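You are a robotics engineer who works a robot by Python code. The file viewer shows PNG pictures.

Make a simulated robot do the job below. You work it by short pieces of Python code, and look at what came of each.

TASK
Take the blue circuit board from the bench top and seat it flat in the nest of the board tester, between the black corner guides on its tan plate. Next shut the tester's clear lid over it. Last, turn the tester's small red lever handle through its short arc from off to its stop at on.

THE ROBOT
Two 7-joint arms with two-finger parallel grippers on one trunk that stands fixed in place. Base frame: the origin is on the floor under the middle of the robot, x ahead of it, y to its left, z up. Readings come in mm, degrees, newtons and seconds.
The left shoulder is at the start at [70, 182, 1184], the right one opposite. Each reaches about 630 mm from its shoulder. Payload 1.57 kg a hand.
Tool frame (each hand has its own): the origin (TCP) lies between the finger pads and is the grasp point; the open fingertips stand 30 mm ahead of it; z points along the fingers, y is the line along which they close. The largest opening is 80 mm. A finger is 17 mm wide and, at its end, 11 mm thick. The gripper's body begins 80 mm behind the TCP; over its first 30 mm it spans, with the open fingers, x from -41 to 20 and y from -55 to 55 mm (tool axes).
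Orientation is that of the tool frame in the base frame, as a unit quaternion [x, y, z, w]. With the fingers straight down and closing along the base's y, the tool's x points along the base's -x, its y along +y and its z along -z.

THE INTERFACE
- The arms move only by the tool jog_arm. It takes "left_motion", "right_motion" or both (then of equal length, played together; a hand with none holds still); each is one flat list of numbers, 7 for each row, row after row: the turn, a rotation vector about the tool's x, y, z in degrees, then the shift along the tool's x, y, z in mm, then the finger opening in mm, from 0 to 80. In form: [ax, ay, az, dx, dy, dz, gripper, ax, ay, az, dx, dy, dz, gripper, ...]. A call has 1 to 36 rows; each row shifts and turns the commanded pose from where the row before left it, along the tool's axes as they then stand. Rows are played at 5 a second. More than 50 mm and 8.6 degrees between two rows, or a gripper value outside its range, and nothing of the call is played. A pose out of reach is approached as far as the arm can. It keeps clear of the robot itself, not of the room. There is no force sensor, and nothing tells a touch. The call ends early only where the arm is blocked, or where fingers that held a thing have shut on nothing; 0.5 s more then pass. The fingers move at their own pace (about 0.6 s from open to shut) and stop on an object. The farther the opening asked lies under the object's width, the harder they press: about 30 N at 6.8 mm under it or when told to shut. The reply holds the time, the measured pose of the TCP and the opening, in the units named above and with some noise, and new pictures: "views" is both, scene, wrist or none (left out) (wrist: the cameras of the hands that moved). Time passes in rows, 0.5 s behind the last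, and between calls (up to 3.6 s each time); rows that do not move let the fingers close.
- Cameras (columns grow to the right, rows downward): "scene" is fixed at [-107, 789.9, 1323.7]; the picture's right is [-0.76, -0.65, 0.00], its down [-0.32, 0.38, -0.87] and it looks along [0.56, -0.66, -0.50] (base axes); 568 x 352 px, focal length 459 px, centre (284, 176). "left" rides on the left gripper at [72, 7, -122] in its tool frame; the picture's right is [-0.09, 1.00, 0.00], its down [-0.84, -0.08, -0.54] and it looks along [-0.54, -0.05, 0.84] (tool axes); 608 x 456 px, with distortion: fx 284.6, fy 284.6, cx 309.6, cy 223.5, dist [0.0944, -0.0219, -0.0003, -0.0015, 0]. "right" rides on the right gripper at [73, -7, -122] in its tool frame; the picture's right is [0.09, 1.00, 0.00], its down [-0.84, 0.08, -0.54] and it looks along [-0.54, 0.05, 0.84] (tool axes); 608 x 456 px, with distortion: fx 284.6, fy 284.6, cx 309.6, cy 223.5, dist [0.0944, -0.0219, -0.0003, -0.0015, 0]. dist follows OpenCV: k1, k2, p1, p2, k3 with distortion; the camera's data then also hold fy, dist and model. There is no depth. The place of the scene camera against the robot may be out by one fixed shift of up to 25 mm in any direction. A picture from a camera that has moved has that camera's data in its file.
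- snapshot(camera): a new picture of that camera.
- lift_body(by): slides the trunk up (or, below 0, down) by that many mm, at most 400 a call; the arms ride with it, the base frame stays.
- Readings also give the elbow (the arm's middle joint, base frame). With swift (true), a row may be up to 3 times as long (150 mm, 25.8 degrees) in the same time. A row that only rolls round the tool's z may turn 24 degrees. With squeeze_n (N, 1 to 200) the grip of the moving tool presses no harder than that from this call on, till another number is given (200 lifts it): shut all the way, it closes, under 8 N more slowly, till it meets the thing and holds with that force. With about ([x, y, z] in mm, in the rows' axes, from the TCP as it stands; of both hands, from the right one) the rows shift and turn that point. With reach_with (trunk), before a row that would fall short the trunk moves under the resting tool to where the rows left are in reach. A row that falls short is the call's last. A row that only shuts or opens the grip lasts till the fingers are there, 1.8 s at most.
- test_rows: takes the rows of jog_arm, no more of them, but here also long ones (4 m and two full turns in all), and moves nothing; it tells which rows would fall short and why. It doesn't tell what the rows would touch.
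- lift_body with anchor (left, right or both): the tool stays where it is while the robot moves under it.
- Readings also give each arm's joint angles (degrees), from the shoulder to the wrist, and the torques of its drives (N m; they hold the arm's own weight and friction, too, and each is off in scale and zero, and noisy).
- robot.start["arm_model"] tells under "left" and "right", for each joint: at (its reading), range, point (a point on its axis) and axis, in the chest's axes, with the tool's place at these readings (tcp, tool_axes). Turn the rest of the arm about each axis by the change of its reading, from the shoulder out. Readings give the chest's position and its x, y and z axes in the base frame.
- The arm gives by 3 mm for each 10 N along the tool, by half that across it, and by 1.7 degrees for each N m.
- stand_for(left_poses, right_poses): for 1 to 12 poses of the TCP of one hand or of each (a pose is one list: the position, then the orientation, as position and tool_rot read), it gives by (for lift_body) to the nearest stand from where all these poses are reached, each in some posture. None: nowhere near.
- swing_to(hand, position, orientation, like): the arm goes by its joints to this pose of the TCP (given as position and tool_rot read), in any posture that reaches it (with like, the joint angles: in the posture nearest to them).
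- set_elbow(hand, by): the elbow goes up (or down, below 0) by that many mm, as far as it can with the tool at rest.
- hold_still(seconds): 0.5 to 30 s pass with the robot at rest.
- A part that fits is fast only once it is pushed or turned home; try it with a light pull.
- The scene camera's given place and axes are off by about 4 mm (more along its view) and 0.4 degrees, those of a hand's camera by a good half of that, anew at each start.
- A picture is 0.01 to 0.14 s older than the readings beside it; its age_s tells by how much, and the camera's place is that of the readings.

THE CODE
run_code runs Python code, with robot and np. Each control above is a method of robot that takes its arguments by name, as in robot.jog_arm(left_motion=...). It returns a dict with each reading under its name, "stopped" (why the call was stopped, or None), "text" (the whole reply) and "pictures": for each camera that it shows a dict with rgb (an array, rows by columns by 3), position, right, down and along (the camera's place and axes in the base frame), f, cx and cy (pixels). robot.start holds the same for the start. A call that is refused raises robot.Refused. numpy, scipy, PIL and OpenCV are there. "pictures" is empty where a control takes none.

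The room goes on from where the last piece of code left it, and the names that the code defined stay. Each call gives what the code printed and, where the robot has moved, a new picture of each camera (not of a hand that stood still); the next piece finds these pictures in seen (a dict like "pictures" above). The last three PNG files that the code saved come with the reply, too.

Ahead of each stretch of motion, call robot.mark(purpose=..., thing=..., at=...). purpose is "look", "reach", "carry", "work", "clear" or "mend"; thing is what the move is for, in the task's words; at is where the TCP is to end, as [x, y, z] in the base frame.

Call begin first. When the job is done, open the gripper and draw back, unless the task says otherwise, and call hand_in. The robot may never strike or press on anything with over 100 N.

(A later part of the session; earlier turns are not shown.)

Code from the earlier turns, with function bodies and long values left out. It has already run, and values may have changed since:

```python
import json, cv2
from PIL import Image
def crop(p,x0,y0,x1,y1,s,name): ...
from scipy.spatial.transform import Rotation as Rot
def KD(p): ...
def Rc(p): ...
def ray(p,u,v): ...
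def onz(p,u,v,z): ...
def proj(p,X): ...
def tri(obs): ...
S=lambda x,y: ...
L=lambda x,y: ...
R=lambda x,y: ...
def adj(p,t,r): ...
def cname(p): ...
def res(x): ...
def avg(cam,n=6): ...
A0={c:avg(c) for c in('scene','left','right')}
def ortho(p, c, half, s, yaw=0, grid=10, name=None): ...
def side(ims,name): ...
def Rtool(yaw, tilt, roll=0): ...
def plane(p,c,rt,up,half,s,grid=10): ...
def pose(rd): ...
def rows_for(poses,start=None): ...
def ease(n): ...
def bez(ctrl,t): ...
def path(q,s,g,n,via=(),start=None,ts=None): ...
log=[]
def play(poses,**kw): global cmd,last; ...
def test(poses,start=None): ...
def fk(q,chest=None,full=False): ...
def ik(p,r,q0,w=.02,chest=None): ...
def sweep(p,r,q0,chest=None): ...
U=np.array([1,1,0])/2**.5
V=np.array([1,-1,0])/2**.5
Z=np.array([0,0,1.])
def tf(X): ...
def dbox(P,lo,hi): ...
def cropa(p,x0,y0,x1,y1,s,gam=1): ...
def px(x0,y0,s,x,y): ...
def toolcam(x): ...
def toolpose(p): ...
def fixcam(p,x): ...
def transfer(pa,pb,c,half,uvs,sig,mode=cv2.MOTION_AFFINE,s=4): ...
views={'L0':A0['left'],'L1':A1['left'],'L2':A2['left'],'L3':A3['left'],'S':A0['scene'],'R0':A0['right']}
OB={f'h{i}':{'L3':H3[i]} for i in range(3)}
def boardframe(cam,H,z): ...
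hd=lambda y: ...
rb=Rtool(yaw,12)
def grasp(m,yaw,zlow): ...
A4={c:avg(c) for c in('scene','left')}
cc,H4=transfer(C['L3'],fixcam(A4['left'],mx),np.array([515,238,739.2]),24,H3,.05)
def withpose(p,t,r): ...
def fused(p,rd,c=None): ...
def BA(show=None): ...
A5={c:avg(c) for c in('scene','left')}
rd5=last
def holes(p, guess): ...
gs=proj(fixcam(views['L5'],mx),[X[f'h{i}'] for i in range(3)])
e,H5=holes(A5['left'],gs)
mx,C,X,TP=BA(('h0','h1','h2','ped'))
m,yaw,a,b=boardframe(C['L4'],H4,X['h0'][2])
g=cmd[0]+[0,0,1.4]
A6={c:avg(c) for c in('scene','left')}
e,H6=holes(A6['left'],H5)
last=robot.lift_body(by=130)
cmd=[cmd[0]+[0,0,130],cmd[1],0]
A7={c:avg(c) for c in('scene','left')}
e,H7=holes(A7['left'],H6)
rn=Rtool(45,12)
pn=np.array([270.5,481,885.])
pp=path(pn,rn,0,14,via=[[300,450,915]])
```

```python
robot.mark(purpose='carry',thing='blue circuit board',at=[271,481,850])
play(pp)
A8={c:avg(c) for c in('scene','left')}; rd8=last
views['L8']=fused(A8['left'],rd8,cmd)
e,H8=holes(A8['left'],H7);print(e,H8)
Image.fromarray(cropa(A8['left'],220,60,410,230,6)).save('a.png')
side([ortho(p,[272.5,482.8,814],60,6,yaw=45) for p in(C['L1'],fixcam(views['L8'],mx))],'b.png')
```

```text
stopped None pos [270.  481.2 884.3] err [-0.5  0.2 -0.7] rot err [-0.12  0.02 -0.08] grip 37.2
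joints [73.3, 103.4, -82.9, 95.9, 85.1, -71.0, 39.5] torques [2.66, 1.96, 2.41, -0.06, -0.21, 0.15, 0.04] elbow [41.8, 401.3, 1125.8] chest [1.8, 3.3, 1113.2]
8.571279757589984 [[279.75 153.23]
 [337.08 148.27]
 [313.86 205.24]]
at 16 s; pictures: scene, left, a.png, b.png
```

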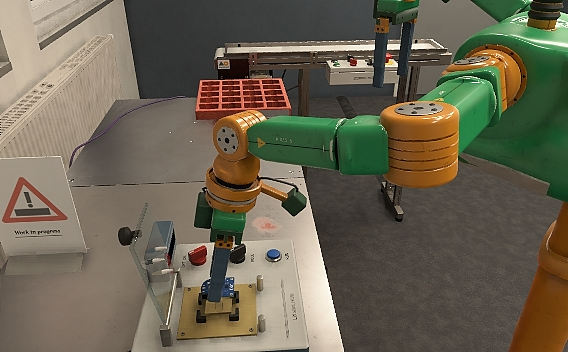

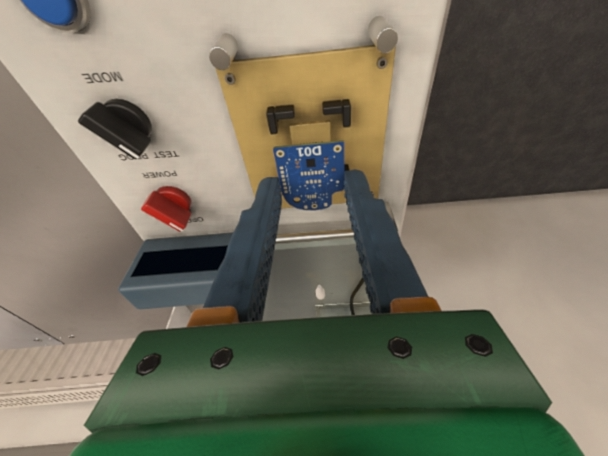

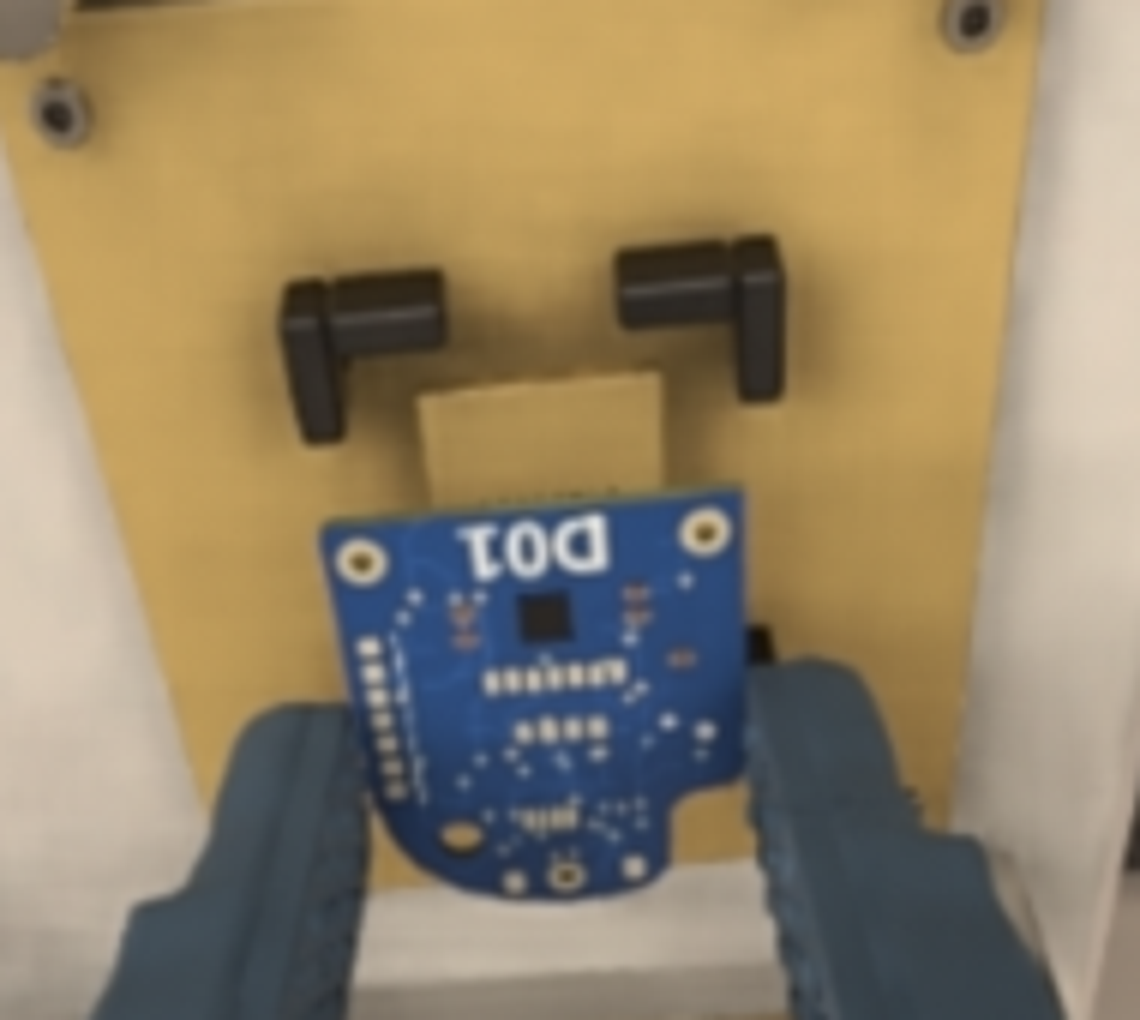

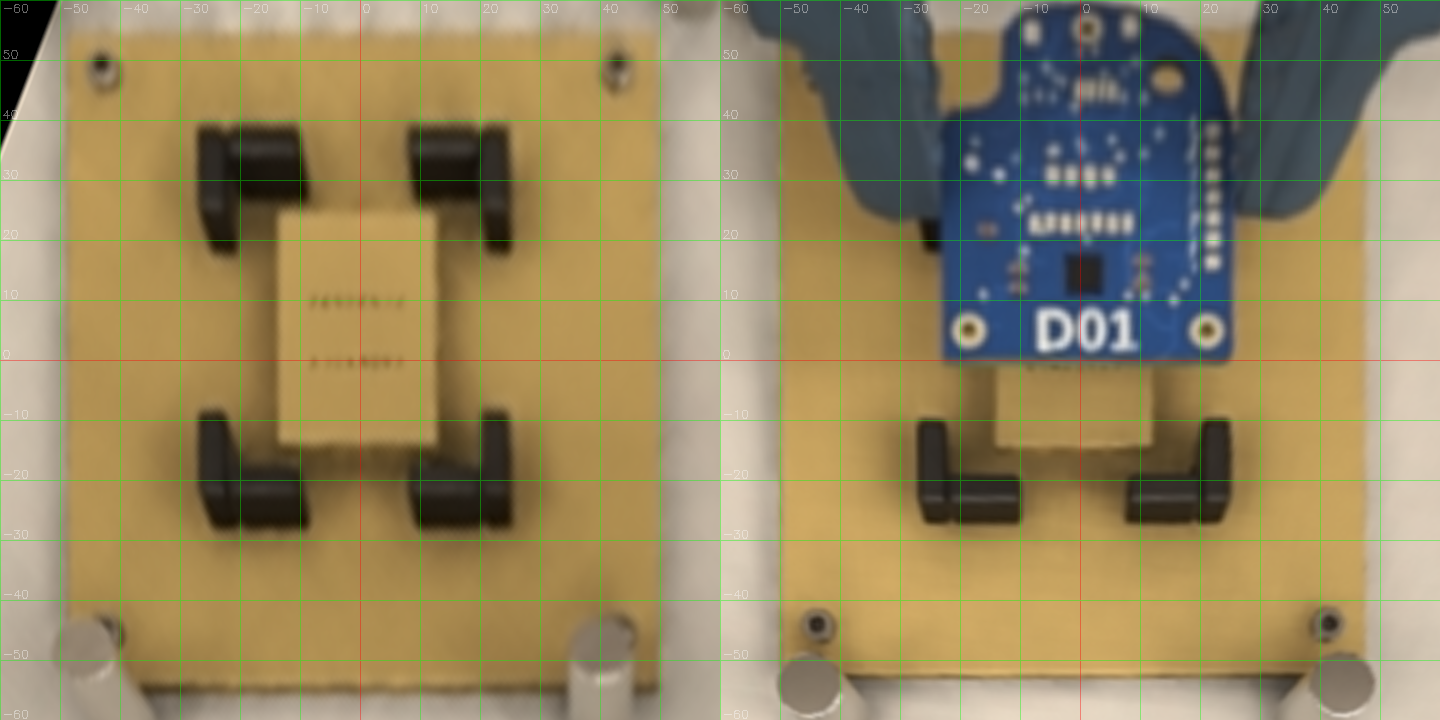

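```python
from scipy.ndimage import map_coordinates
def edge(p,a,b,sign,w=2.0,n=14):
    # refine the picture edge a-b (pixels); sign: +1 if brighter to the left normal
    im=np.float64(p['rgb'])[...,:2].mean(2); a=np.array(a,float);b=np.array(b,float); d=(b-a)/np.linalg.norm(b-a); nn=np.array([-d[1],d[0]])
    out=[]
    for t in np.linspace(.15,.85,n):
        c=a+(b-a)*t; s=np.arange(-w,w+.01,.05); q=c+s[:,None]*nn
        v=np.gradient(map_coordinates(im,[q[:,1],q[:,0]],order=3))*sign; out.append(q[v.argmax()])
    out=np.array(out); c=out.mean(0); dd=np.linalg.svd(out-c)[2][0]; return c,dd
def quad(p,cs):
    cs=np.array(cs,float); mid=cs.mean(0); ls=[]
    for i in range(4):
        a,b=cs[i],cs[(i+1)%4]; d=b-a; ls.append(edge(p,a,b,np.sign(np.array([-d[1],d[0]])@(mid-a)),1.3))
    out=[]
    for i in range(4):
        (c,d),(e,f)=ls[i-1],ls[i]; t=np.linalg.solve(np.c_[d,-f],e-c); out.append(c+t[0]*d)
    return np.array(out)
qs={'L1':[px(304,0,4,*a) for a in((865,571),(746,662),(841,758),(953,677))],
    'S':[px(185,280,16,*a) for a in((742,510),(752,303),(343,322),(320,535))],
    'L0':[px(260,0,4,*a) for a in((700,397),(637,458),(703,524),(762,467))]}
for k,c in qs.items():
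    q=quad(views[k],c); print(k,(q-c).ravel())
    for i in range(4): OB.setdefault(f'n{i}',{})[k]=q[i]
OB['n0']['L8']=px(220,60,6,661,371);OB['n1']['L8']=px(220,60,6,418,396)
OB['screwFR']['L8']=px(220,60,6,59,117);OB['screwFL']['L8']=px(220,60,6,973,21)
OB.pop('ped',None)
mx,C,X,TP=BA(('n','h0','screw','hinge','knob','lid','red'))
N=np.array([X[f'n{i}'] for i in range(4)]); Nc=N.mean(0)
d=N[2]+N[3]-N[0]-N[1]; d2=X['screwFL']-X['screwFR']
print(Nc,np.degrees(np.arctan2(d[1],d[0])),np.degrees(np.arctan2(d2[1],d2[0]))-90,np.linalg.norm(d)/2,np.linalg.norm(N[0]-N[1]))
t,q=TP['L8']; low=t+q.apply([8,0,30]); print(t,low,(q*rn.inv()).as_rotvec(degrees=True))
for dz in(0,.7,1.4):
    m8,y8,a,b=boardframe(C['L8'],H8,low[2]+dz);print(m8,y8,a,b,'centre-nest (V,U,Z)',tf(m8+19.5*hd(y8))-tf(Nc))
side([ortho(C['L8'],Nc,40,9,yaw=45),ortho(C['L8'],[Nc[0],Nc[1],low[2]+.7],40,9,yaw=45)],'a.png')
side([ortho(C[k],Nc+[0,0,3.5],40,9,yaw=45) for k in('L1','S')],'b.png')
```

```text
L1 [-0.42 -0.4   0.05 -0.15 -0.42  0.11  1.05  0.13]
S [-0.27  0.28  0.36 -0.29 -0.27  0.46 -0.4   0.04]
L0 [-0.42  0.57 -0.01  0.13 -0.62  0.46 -0.1   0.43]
mount [-1.05 -1.94 -2.28 -0.04 -0.19 -0.16  8.08 29.96] sd [0.35 0.35 0.48 0.12 0.12 0.1  0.1  0.3 ] 
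scene [-7.87  2.13 -7.08 -0.07  0.13  0.34] cost 41.23936923808911 115
[[-0.04  0.1  -0.02  0.06 -0.01 -0.02]
 [ 0.12  0.29  0.19  0.02 -0.1   0.07]
 [-0.22  0.   -0.21  0.    0.09 -0.01]
 [-0.72  0.38 -0.2   0.01  0.03  0.02]
 [ 0.15 -0.13 -0.27 -0.    0.   -0.  ]
 [ 0.26 -0.07  0.74  0.   -0.03 -0.01]
 [ 0.14 -1.31  0.14 -0.02  0.   -0.03]]
h0 [498.54 219.27 740.14] [0.55 0.32 0.78]
screwFR [271.31 421.04 812.65] [0.68 0.67 1.47]
screwFL [210.59 481.63 812.65] [0.49 0.99 1.47]
screwBL [276.49 548.03 812.65] [0.79 1.24 1.47]
screwBR [337.79 487.26 812.65] [0.96 0.93 1.47]
knob [352.77 563.36 950.2 ] [1.61 1.4  1.56]
lidTR [371.15 513.71 969.7 ] [1.33 1.06 1.31]
lidTL [302.97 581.94 969.83] [2.05 1.79 1.67]
redtip [385.46 442.22 831.54] [1.14 0.92 1.49]
hingeL [281.2  567.44 841.4 ] [1.   1.34 1.72]
hingeR [355.05 491.77 842.06] [1.72 1.1  1.85]
n0 [251.43 480.18 817.19] [0.59 0.94 1.5 ]
n1 [269.42 461.65 818.04] [0.66 0.84 1.48]
n2 [296.45 488.73 817.33] [0.76 0.92 1.45]
n3 [278.2  507.11 817.75] [0.69 1.01 1.47]
[273.88 484.42 817.58] 45.1169474686847 45.05501178800151 38.11849311373566 25.836492629796012
[270.41 479.7  885.36] [269.27 478.55 854.35] [-0.07  0.03 -0.05]
[259.09 468.2  854.35] 44.91178595991068 30.610460819784205 38.55331790863409 centre-nest (V,U,Z) [ 1.04 -2.42 36.77]
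[258.78 467.93 855.05] 44.91178595991067 30.452035419101833 38.353784001801735 centre-nest (V,U,Z) [ 1.02 -2.83 37.47]
[258.47 467.66 855.75] 44.91178595991063 30.2936100184195 38.15425009496946 centre-nest (V,U,Z) [ 0.99 -3.25 38.17]
at 16 s; pictures: a.png, b.png
```

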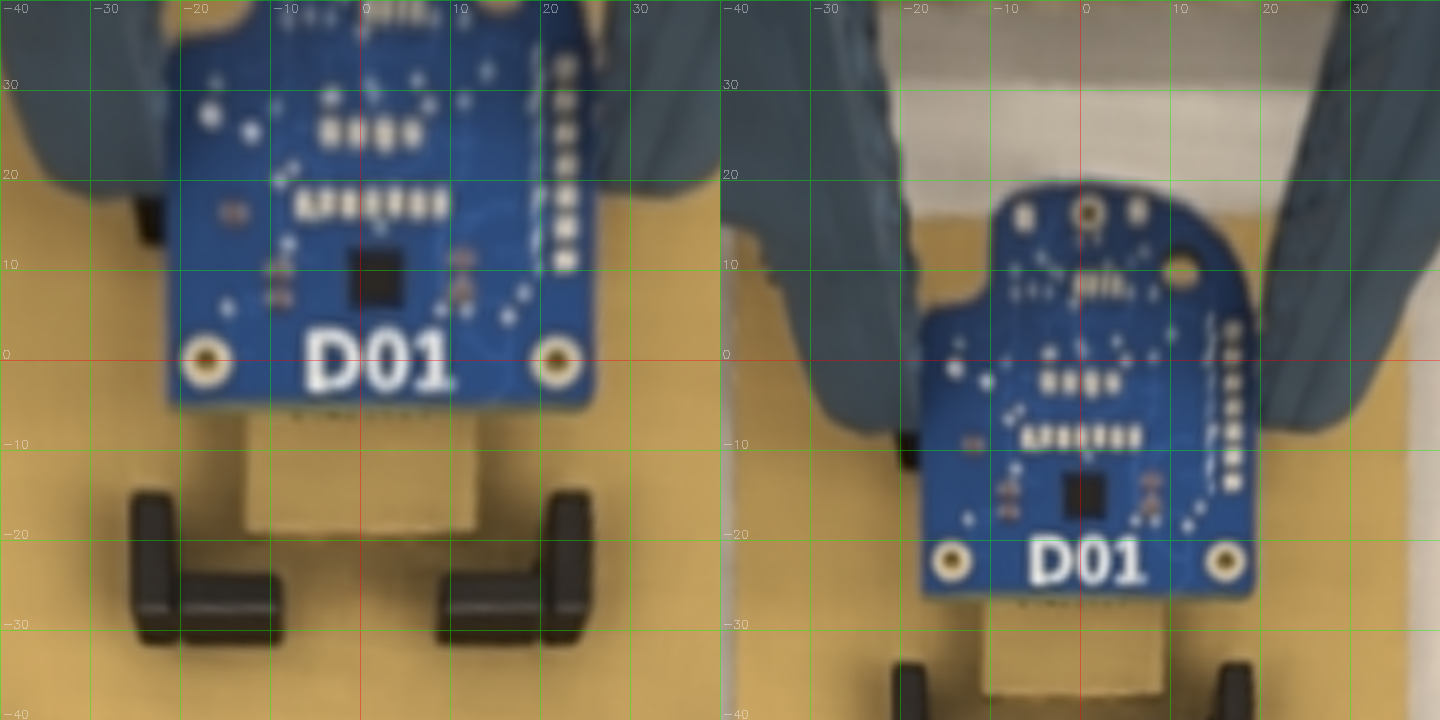

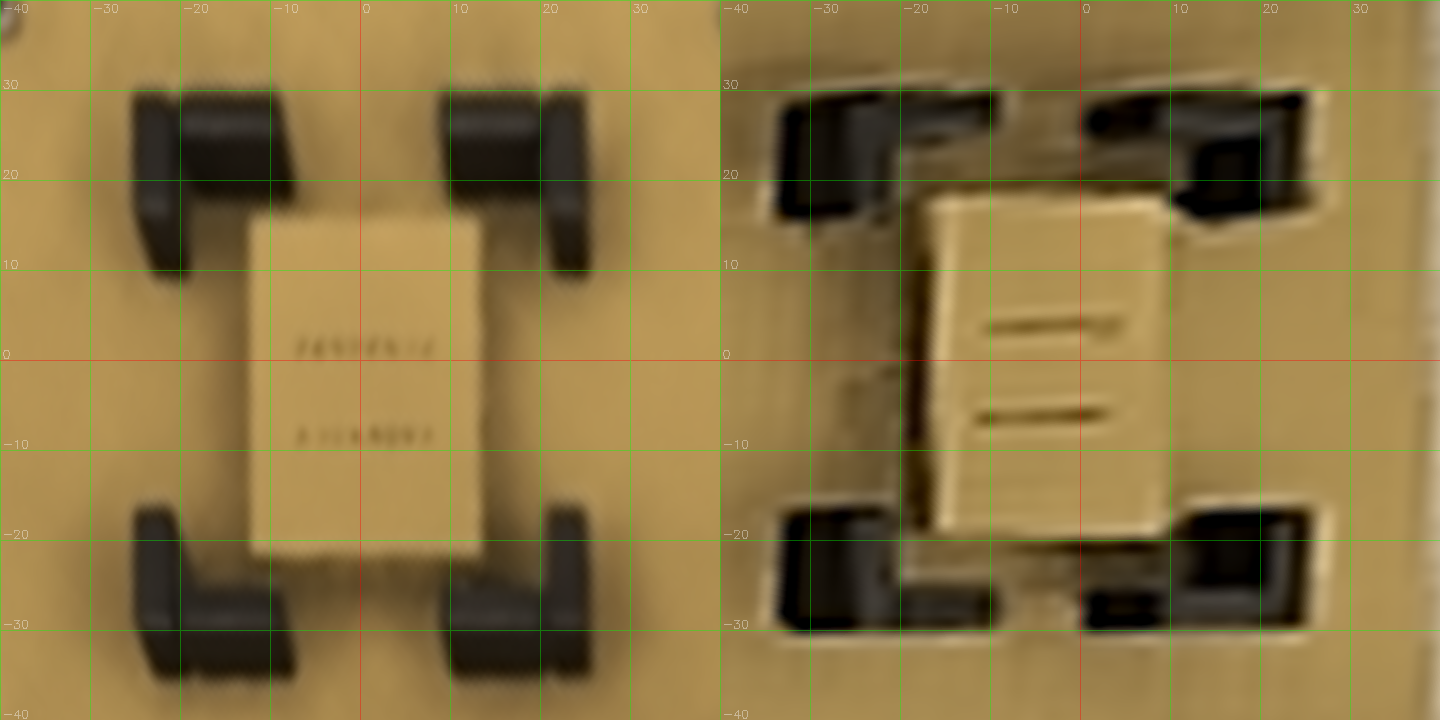

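```python
rn=Rtool(45.1,12)
g=cmd[0]-1.0*V+3.1*U+[0,0,-29]
robot.mark(purpose='carry',thing='blue circuit board',at=[float(v) for v in g+[0,0,-8]])
play(path(g,rn,0,4))
A9={c:avg(c) for c in('scene','left')}; rd9=last
views['L9']=fused(A9['left'],rd9,cmd)
e,H9=holes(A9['left'],H7);print(e,H9)
c9=fixcam(withpose(views['L9'],TP['L8'][0]+g-log[-2][0][0],rn),mx)
low9=low+g-log[-2][0][0]
side([ortho(c9,Nc+[0,0,3.5],40,9,yaw=45),ortho(c9,[Nc[0],Nc[1],low9[2]+.7],40,9,yaw=45)],'a.png')
Image.fromarray(cropa(A9['left'],210,60,420,230,6)).save('b.png')
side([cropa(A['scene'],185,270,255,335,10) for A in(A8,A9)],'c.png')
```

```text
stopped None pos [271.  482.2 856.7] err [-0.98 -1.7   0.7 ] rot err [-0.12  0.02 -0.18] grip 37.2
joints [70.5, 101.2, -87.6, 93.4, 84.7, -63.6, 39.9] torques [2.63, 1.98, 2.24, -0.25, -0.18, 0.2, -0.01] elbow [50.5, 403.3, 1123.3] chest [1.8, 3.2, 1113.2]
9.565987571488828 [[279.76 153.21]
 [337.1  148.22]
 [313.88 205.28]]
at 17 s; pictures: scene, left, a.png, b.png, c.png
```

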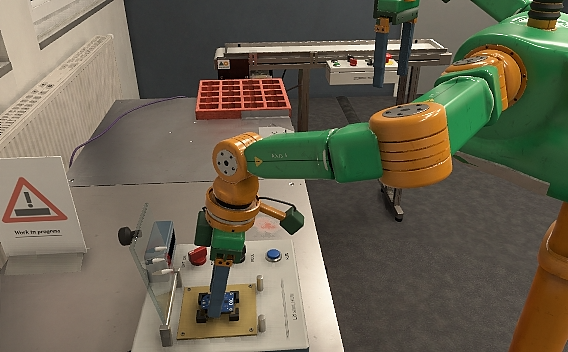

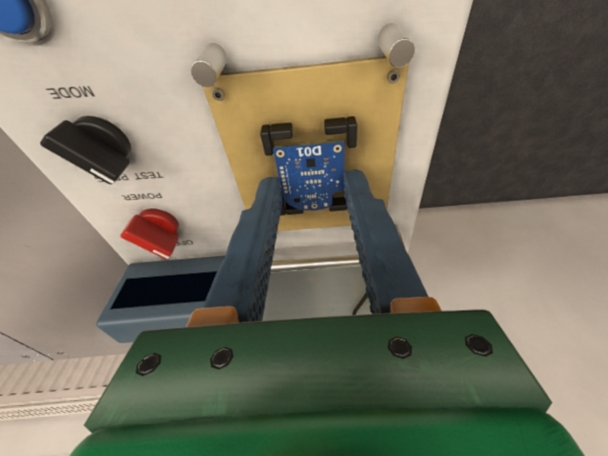

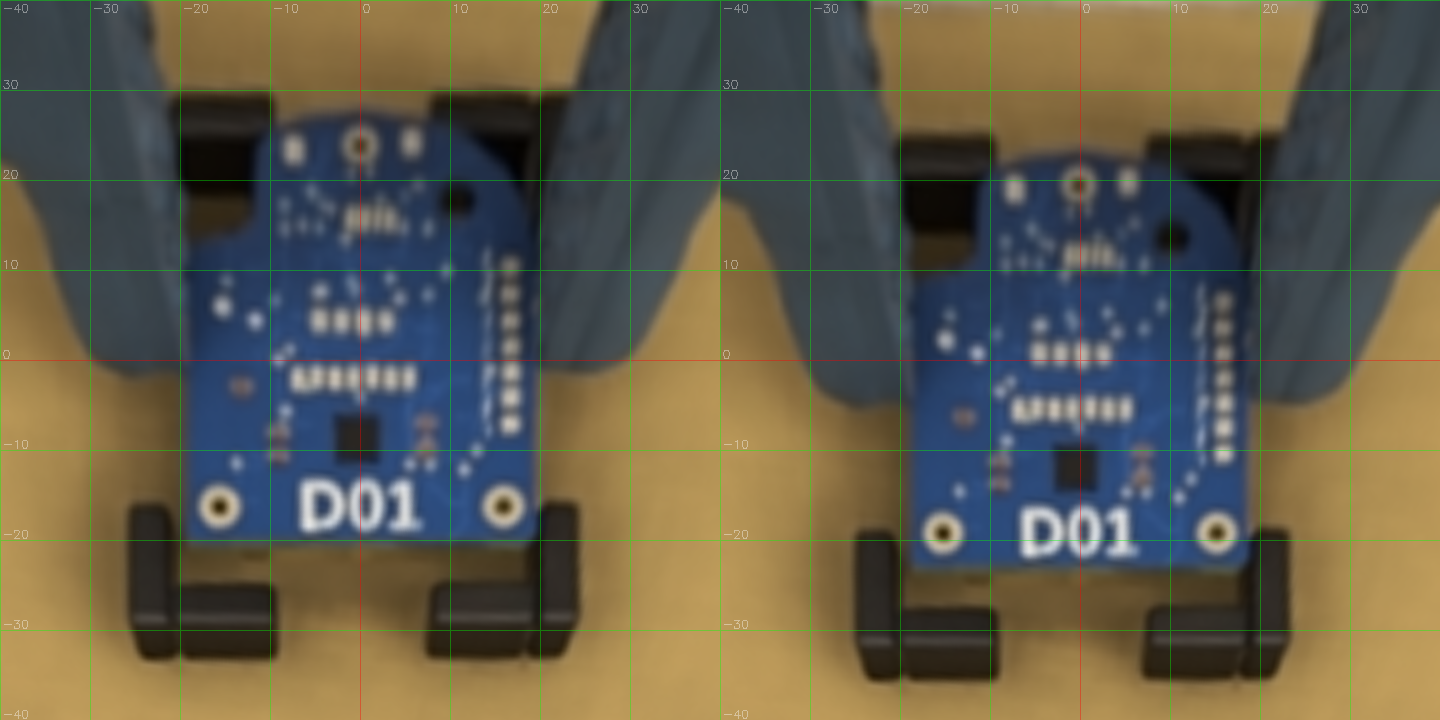

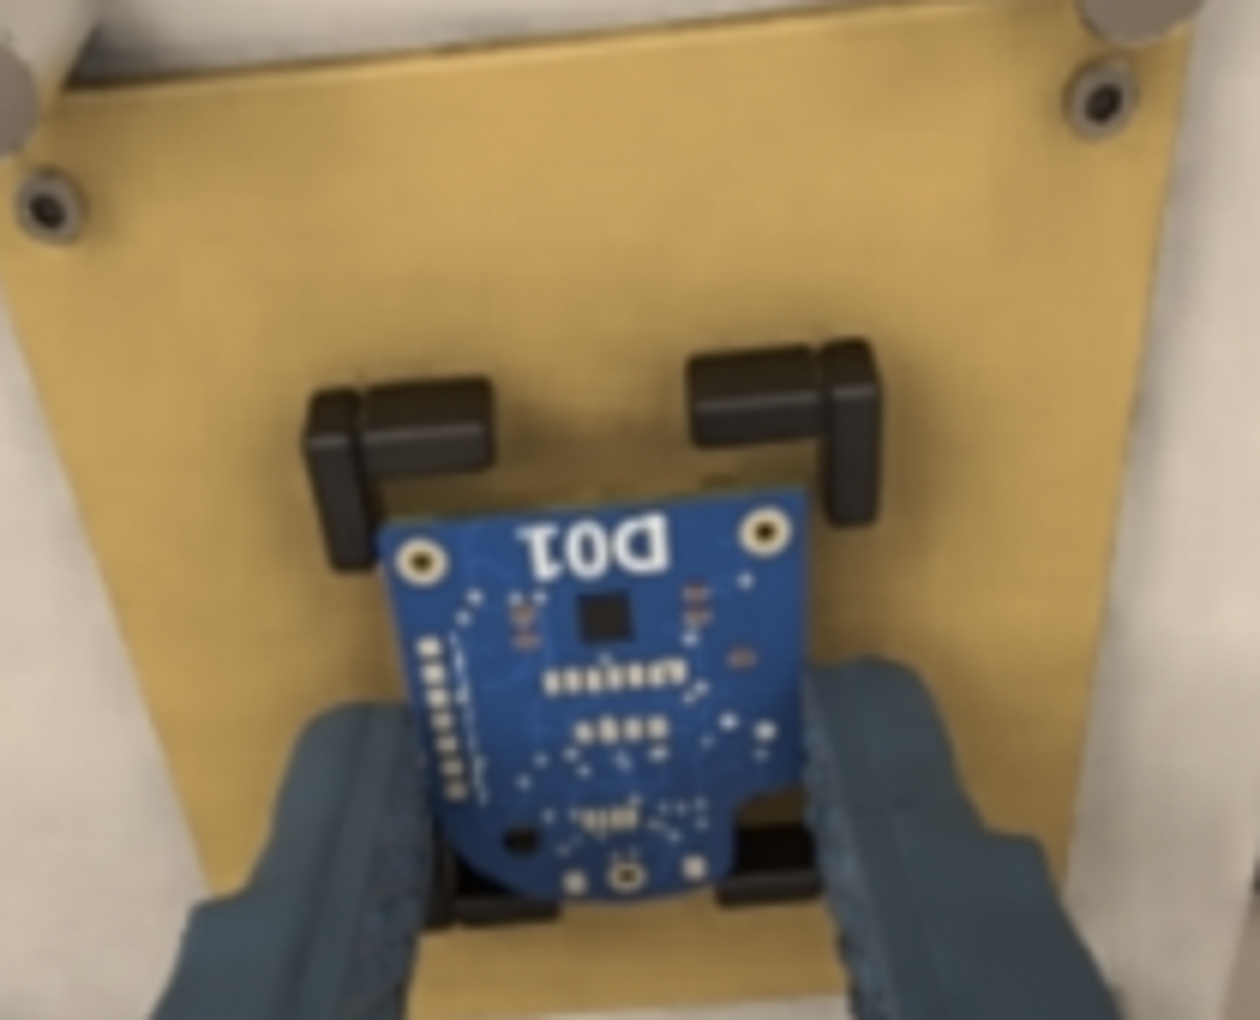

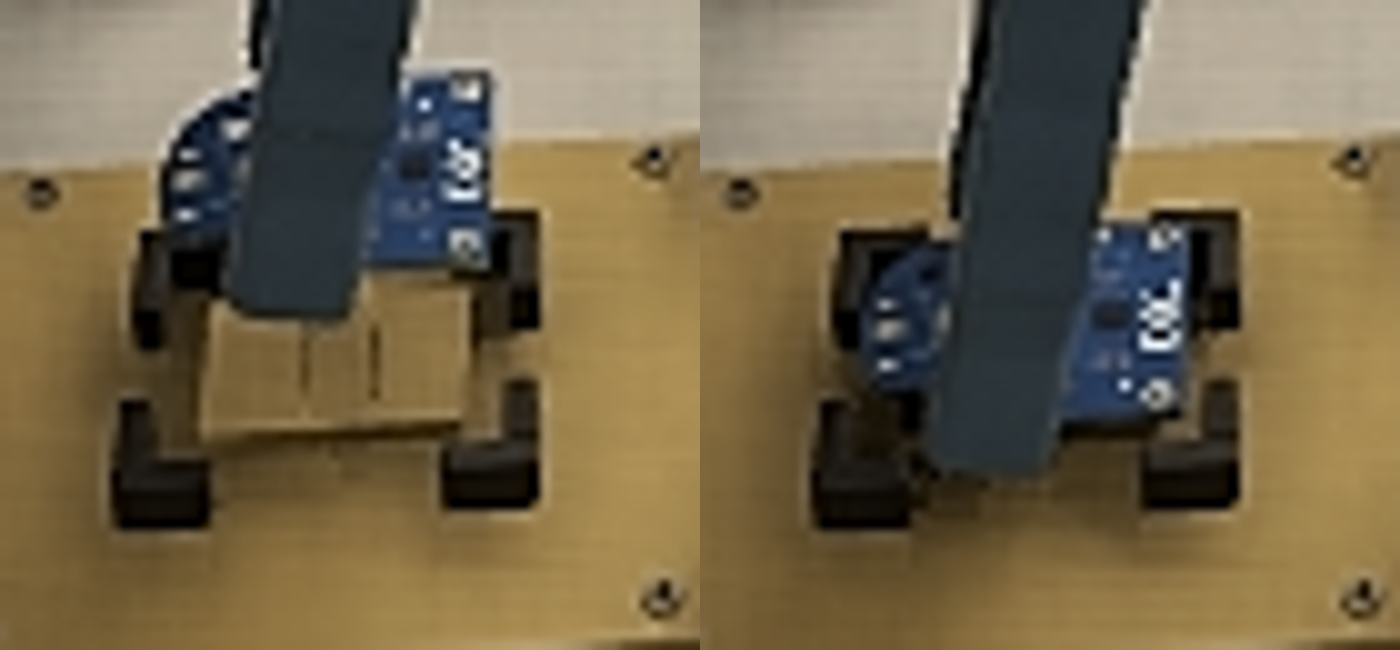

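```python
g=cmd[0]-.4*V-.1*U+[0,0,-7.6]
play(path(g,rn,0,3))
A10={c:avg(c) for c in('scene','left')}; rd10=last
e,H10=holes(A10['left'],H7);print(e,H10)
d=g-log[-3][0][0]
c10=fixcam(withpose(A10['left'],TP['L8'][0]+d,rn),mx)
side([ortho(c,Nc+[0,0,-5],60,6,yaw=45) for c in(c9,c10)],'a.png')
Image.fromarray(cropa(A10['left'],210,60,420,230,6)).save('b.png')
side([cropa(A['scene'],185,270,255,335,10) for A in(A9,A10)],'c.png')
```

```text
stopped None pos [270.6 482.4 848.9] err [-1.03 -1.71  0.5 ] rot err [-0.08 -0.08 -0.18] grip 37.0
joints [69.7, 100.6, -88.8, 92.6, 84.8, -61.6, 39.9] torques [1.6, 1.25, 1.42, -0.47, 0.08, -0.13, -0.08] elbow [51.3, 400.9, 1119.1] chest [2.3, 1.5, 1113.0]
9.725984657609361 [[279.85 153.88]
 [337.19 148.7 ]
 [313.96 205.73]]
at 18 s; pictures: scene, left, a.png, b.png, c.png
```

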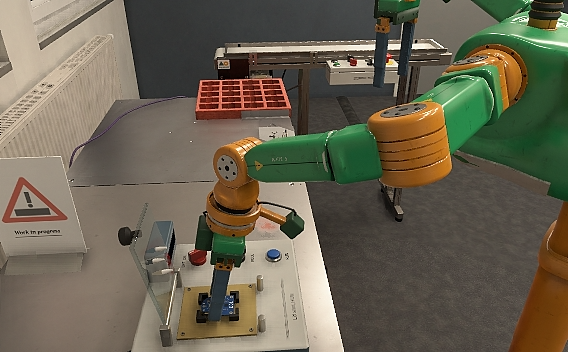

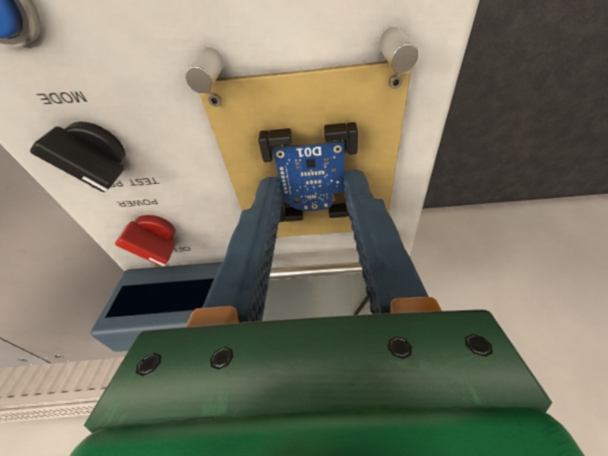

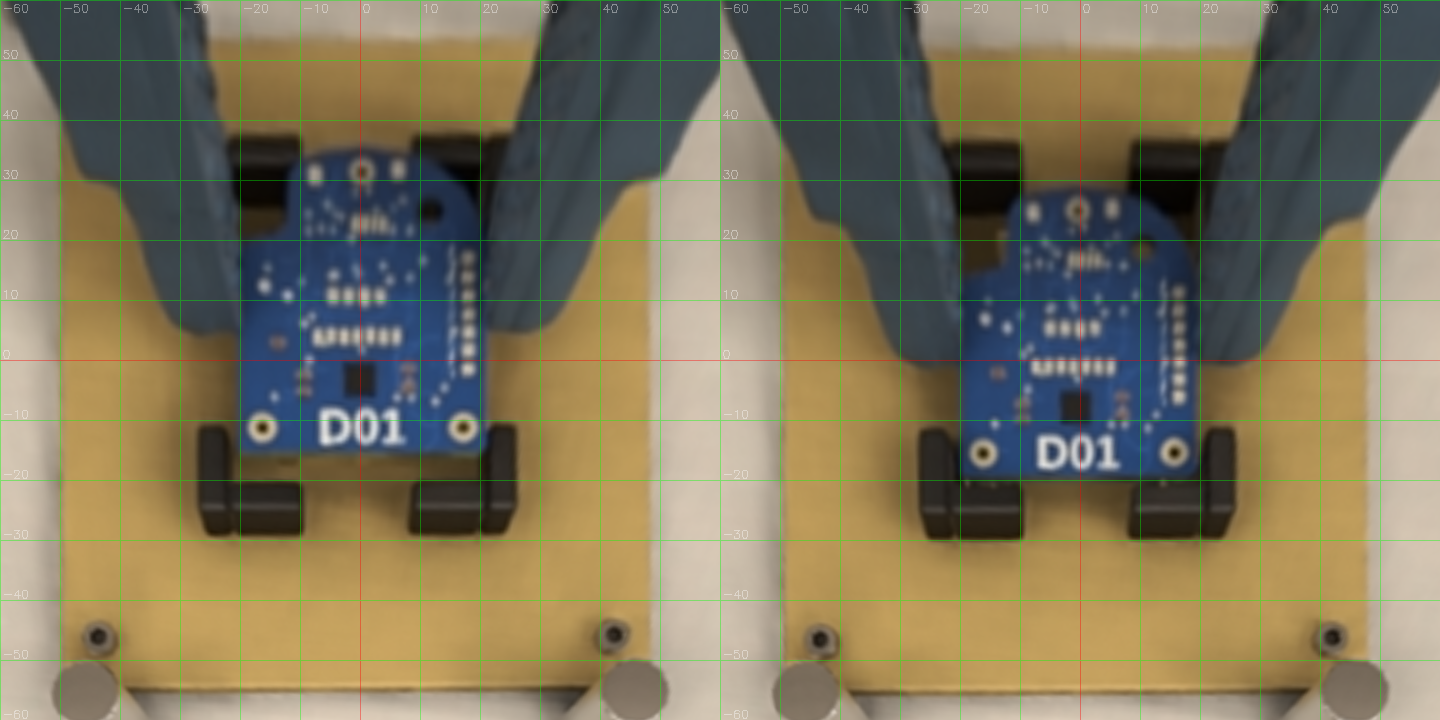

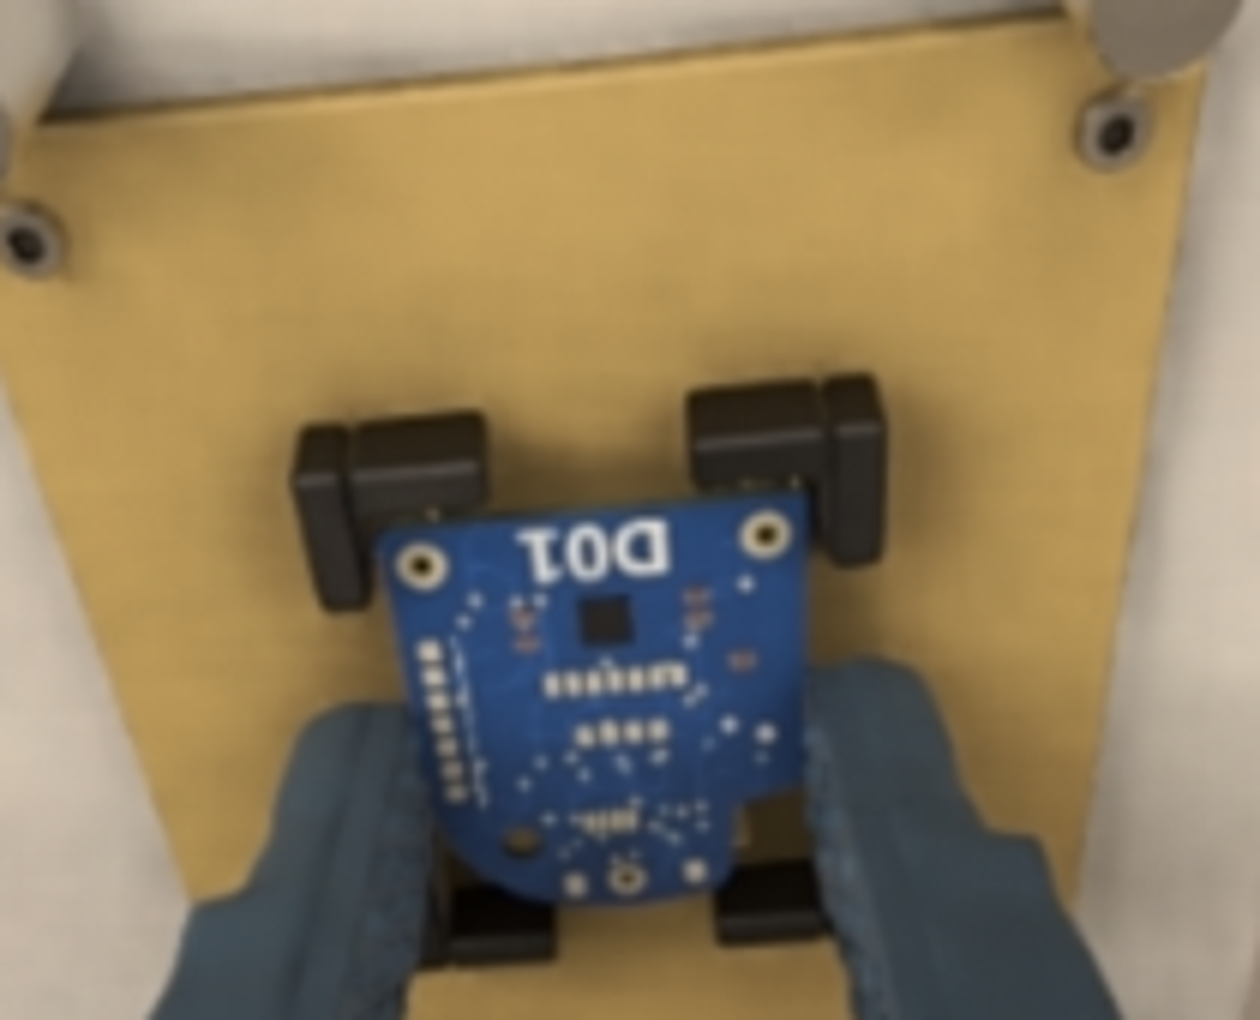

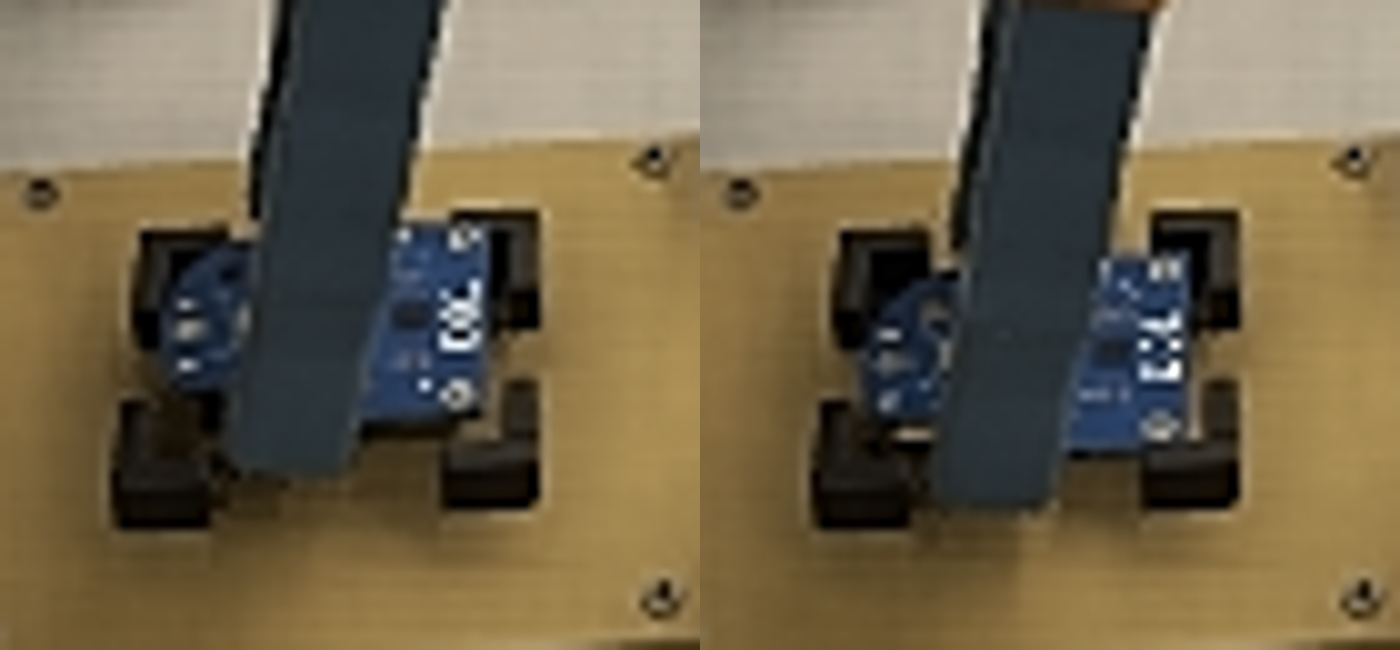

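```python
views['L10']=fused(A10['left'],rd10,cmd)
OB['screwFR']['L9']=px(210,60,6,47,211);OB['screwFL']['L9']=px(210,60,6,1104,103)
OB['screwFR']['L10']=px(210,60,6,26,246);OB['screwFL']['L10']=px(210,60,6,1116,135)
mx,C,X,TP=BA(('n0',))
N=np.array([X[f'n{i}'] for i in range(4)]); Nc=N.mean(0); O=np.array([Nc[0],Nc[1],0])
def nf(P): d=np.array(P)-O; return np.stack([d@V,d@U,d@Z],-1)
def W(v,u,z): return O+v*V+u*U+z*Z
for n in X: print(n,nf(X[n]))
print('scene cam',nf(C['S']['position']),'L0',nf(C['L0']['position']))
Image.fromarray(plane(C['S'],W(0,90,950),-U,Z,50,9)).save('a.png')
side([cropa(A0['scene'],108,215,158,260,14,.7),cropa(A0['left'],508,178,558,223,14,.7)],'b.png')
side([plane(C['S'],W(v,70,900),-U,Z,90,4) for v in(-49,49)],'c.png')
```

```text
mount [-0.96 -2.07 -2.46 -0.1  -0.19 -0.14  8.1  29.95] sd [0.35 0.37 0.49 0.12 0.12 0.1  0.11 0.3 ] 
scene [-8.32  4.6  -6.3  -0.07  0.12  0.24] cost 43.82791268313197 123
[[-0.15  0.18  0.21  0.09 -0.01 -0.05]
 [-0.03  0.52  0.28  0.03 -0.08  0.07]
 [-0.25  0.03 -0.21  0.01  0.09 -0.01]
 [-0.71  0.52 -0.26  0.01  0.04  0.01]
 [ 0.14  0.03 -0.35  0.    0.   -0.  ]
 [ 0.25  0.1   0.65  0.01 -0.03 -0.01]
 [ 0.17 -0.48  0.18 -0.01  0.   -0.02]
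 [ 0.07 -0.45 -0.22 -0.01 -0.01  0.  ]
 [ 0.19 -0.54 -0.01 -0.01 -0.   -0.01]]
n0 [251.57 481.16 816.72] [0.53 0.72 1.36]
h0 [346.82 -29.31 739.85]
h1 [321.14 -12.37 739.84]
h2 [355.39  11.55 739.85]
blue [115.01 -87.81 815.02]
corner_front_right [ 163.14 -123.34  805.71]
screwFR [ 43.03 -46.7  812.28]
screwFL [-43.12 -46.89 812.28]
screwBL [-43.24  46.99 812.28]
screwBR [ 43.34  47.22 812.28]
knob [  0.23 111.92 950.03]
lidTR [ 48.48  89.65 969.55]
lidTL [-48.29  89.86 969.69]
redtip [109.01  48.97 831.22]
blacktip [109.21 -17.24 832.44]
hingeL [-53.58  64.12 841.02]
hingeR [ 52.44  62.66 841.69]
n0 [-12.95 -18.9  816.72]
n1 [ 12.98 -19.3  817.56]
n2 [ 12.98  19.03 816.91]
n3 [-13.01  19.16 817.34]
scene cam [-493.95  -56.77 1317.4 ] L0 [  41.65 -207.83 1265.47]
at 18 s; pictures: a.png, b.png, c.png
```

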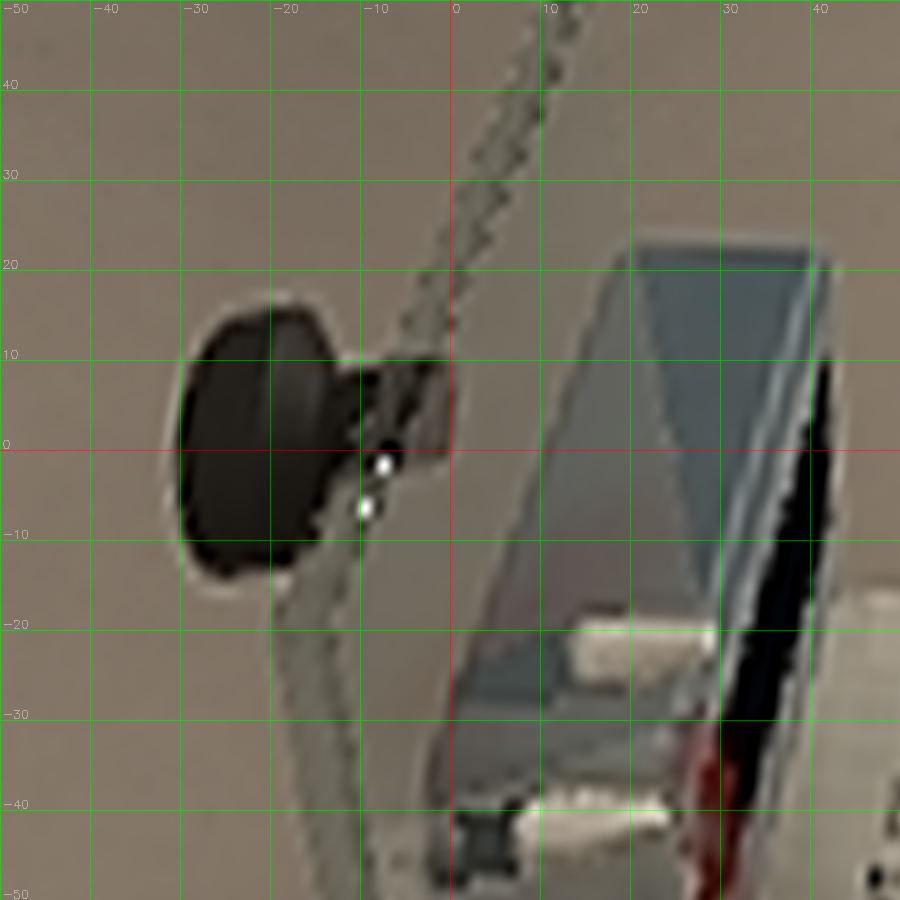

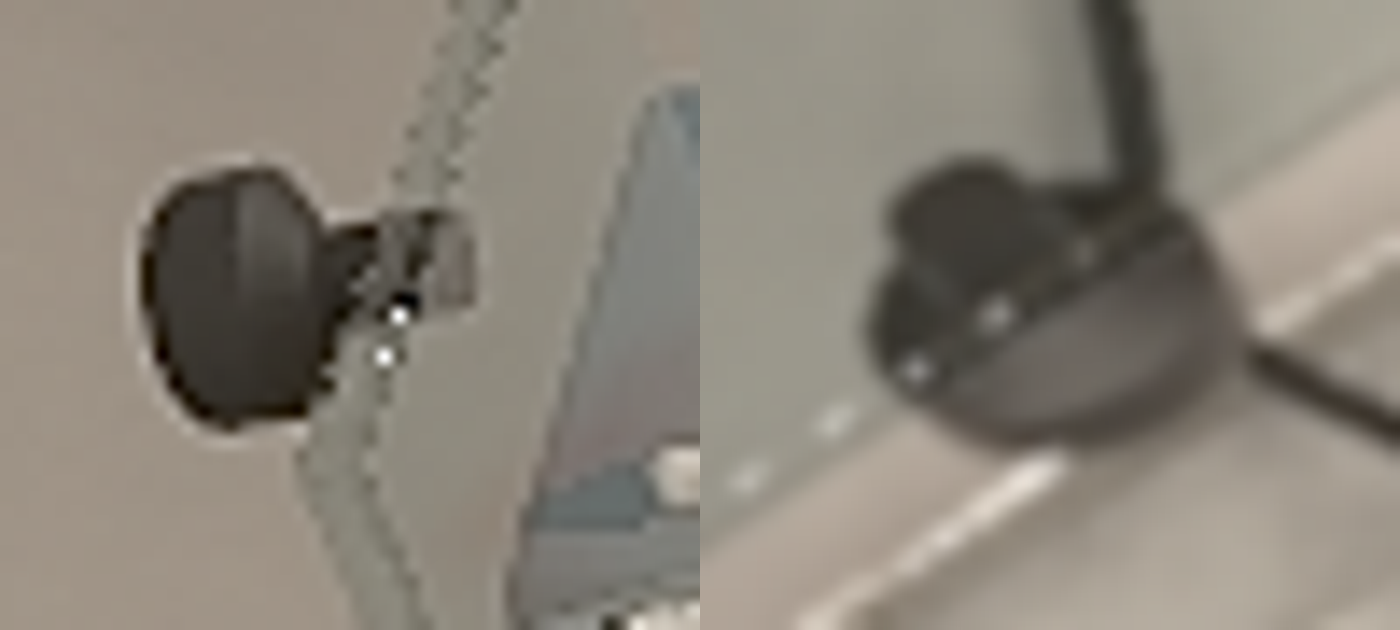

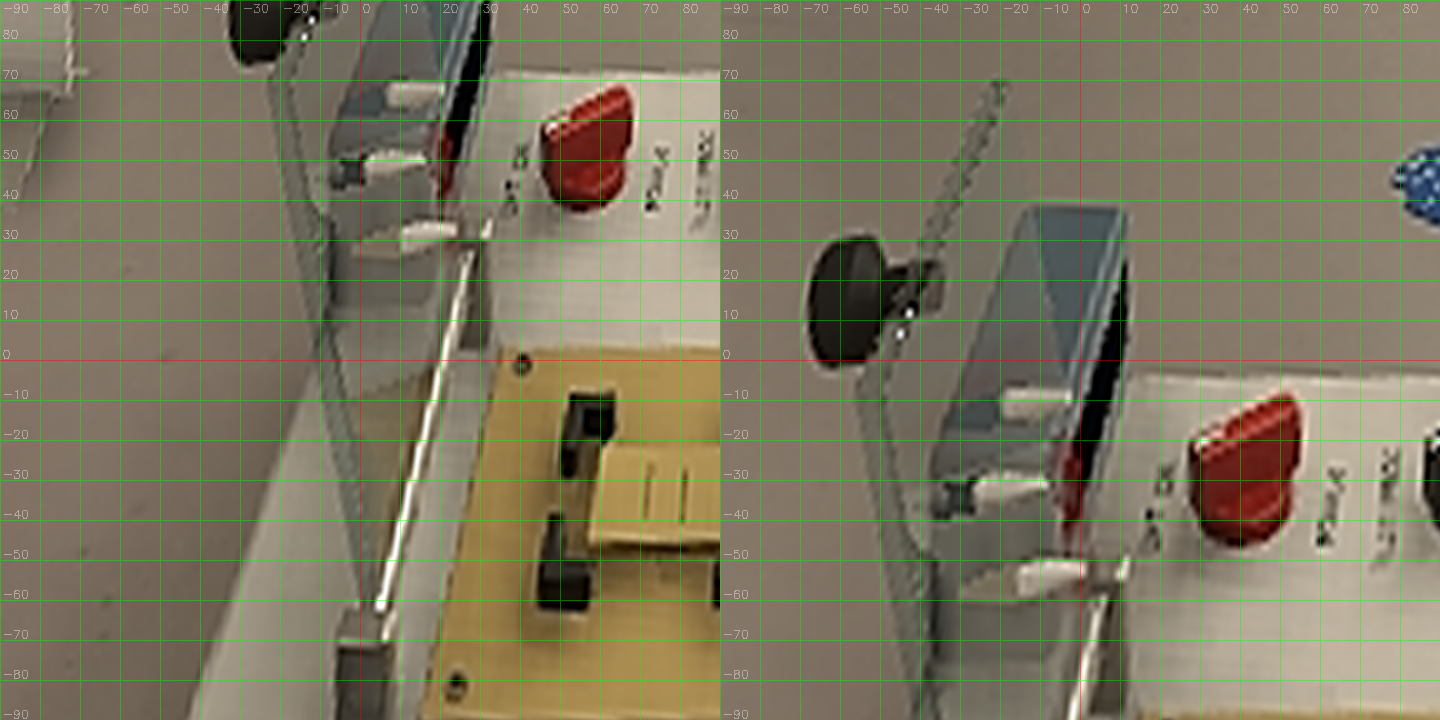

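```python
for nm,o in(('postR',[('L8',220.5,58.5),('L9',203,73),('L10',198.5,80.5),('L1',*px(304,0,4,545,660)),('S',*px(100,180,5,799,484))]),('postL',[('L8',386,40),('L9',401,53),('L10',404,58),('L1',*px(304,0,4,940,318)),('S',*px(100,180,5,811,684))])):
    P,e=tri([(C[k],u,v) for k,u,v in o]);print(nm,nf(P),e)
side([ortho(C[k],W(0,66.5,837),70,4,yaw=45) for k in('L0','L1','L10')],'a.png')
ortho(C['S'],W(0,66.5,837),70,6,yaw=45,name='b.png')
K0=W(0,111.5,951); HG=W(0,66.5,837)
rk=Rtool(45,19)
gk=K0-rk.apply([1,0,21]); prek=gk-rk.apply([0,0,22])
s0=[cmd[0],cmd[1],46]
pp=path(prek,rk,46,12,via=[cmd[0]+[0,0,110],W(0,25,1045),prek-rk.apply([0,0,45])],start=s0)
fine=path(prek,rk,46,100,via=[cmd[0]+[0,0,110],W(0,25,1045),prek-rk.apply([0,0,45])],start=s0)
lid=np.array([W(0,66.5+s*.182+n*.983,837+s*.983-n*.182) for s in np.linspace(0,135,40) for n in(-2.5,2.5)]+[W(0,66.5+s*.182-20*.983,837+s*.983+3.6) for s in(50,65,85)])
cl=[min(dbox(r.inv().apply(lid-p),[-9,-60,-80],[9,60,30]),dbox(r.inv().apply(lid-p),[-45,-60,-200],[45,60,-80])) for p,r,g in fine+[(gk,rk,46)]]
print(np.round(cl[::5]))
def arc(a,tilt):
    k=HG+Rot.from_rotvec(V*a,degrees=True).apply(K0-HG); r=Rtool(45,tilt); return (k-r.apply([1,0,21]),r,0)
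aa=[arc(100.5*t,19+11*t) for t in ease(16)]
print(nf(aa[-1][0]))
test([(cmd[0],cmd[1],46)]+pp+[(gk,rk,46)]+aa)
```

```text
postR [ 39.82 -62.28 832.44] [0.58 0.27 0.47 0.85 0.67]
postL [-39.75 -62.64 832.3 ] [0.32 0.42 0.17 0.58 0.37]
[39. 41. 46. 50. 45. 38. 38. 36. 39. 43. 36. 30. 26. 23. 18. 11.  6.  2.
  3.  3.  3.]
[  0.   -63.43 879.16]
every row is in reach
at 18 s; pictures: scene, a.png, b.png
```

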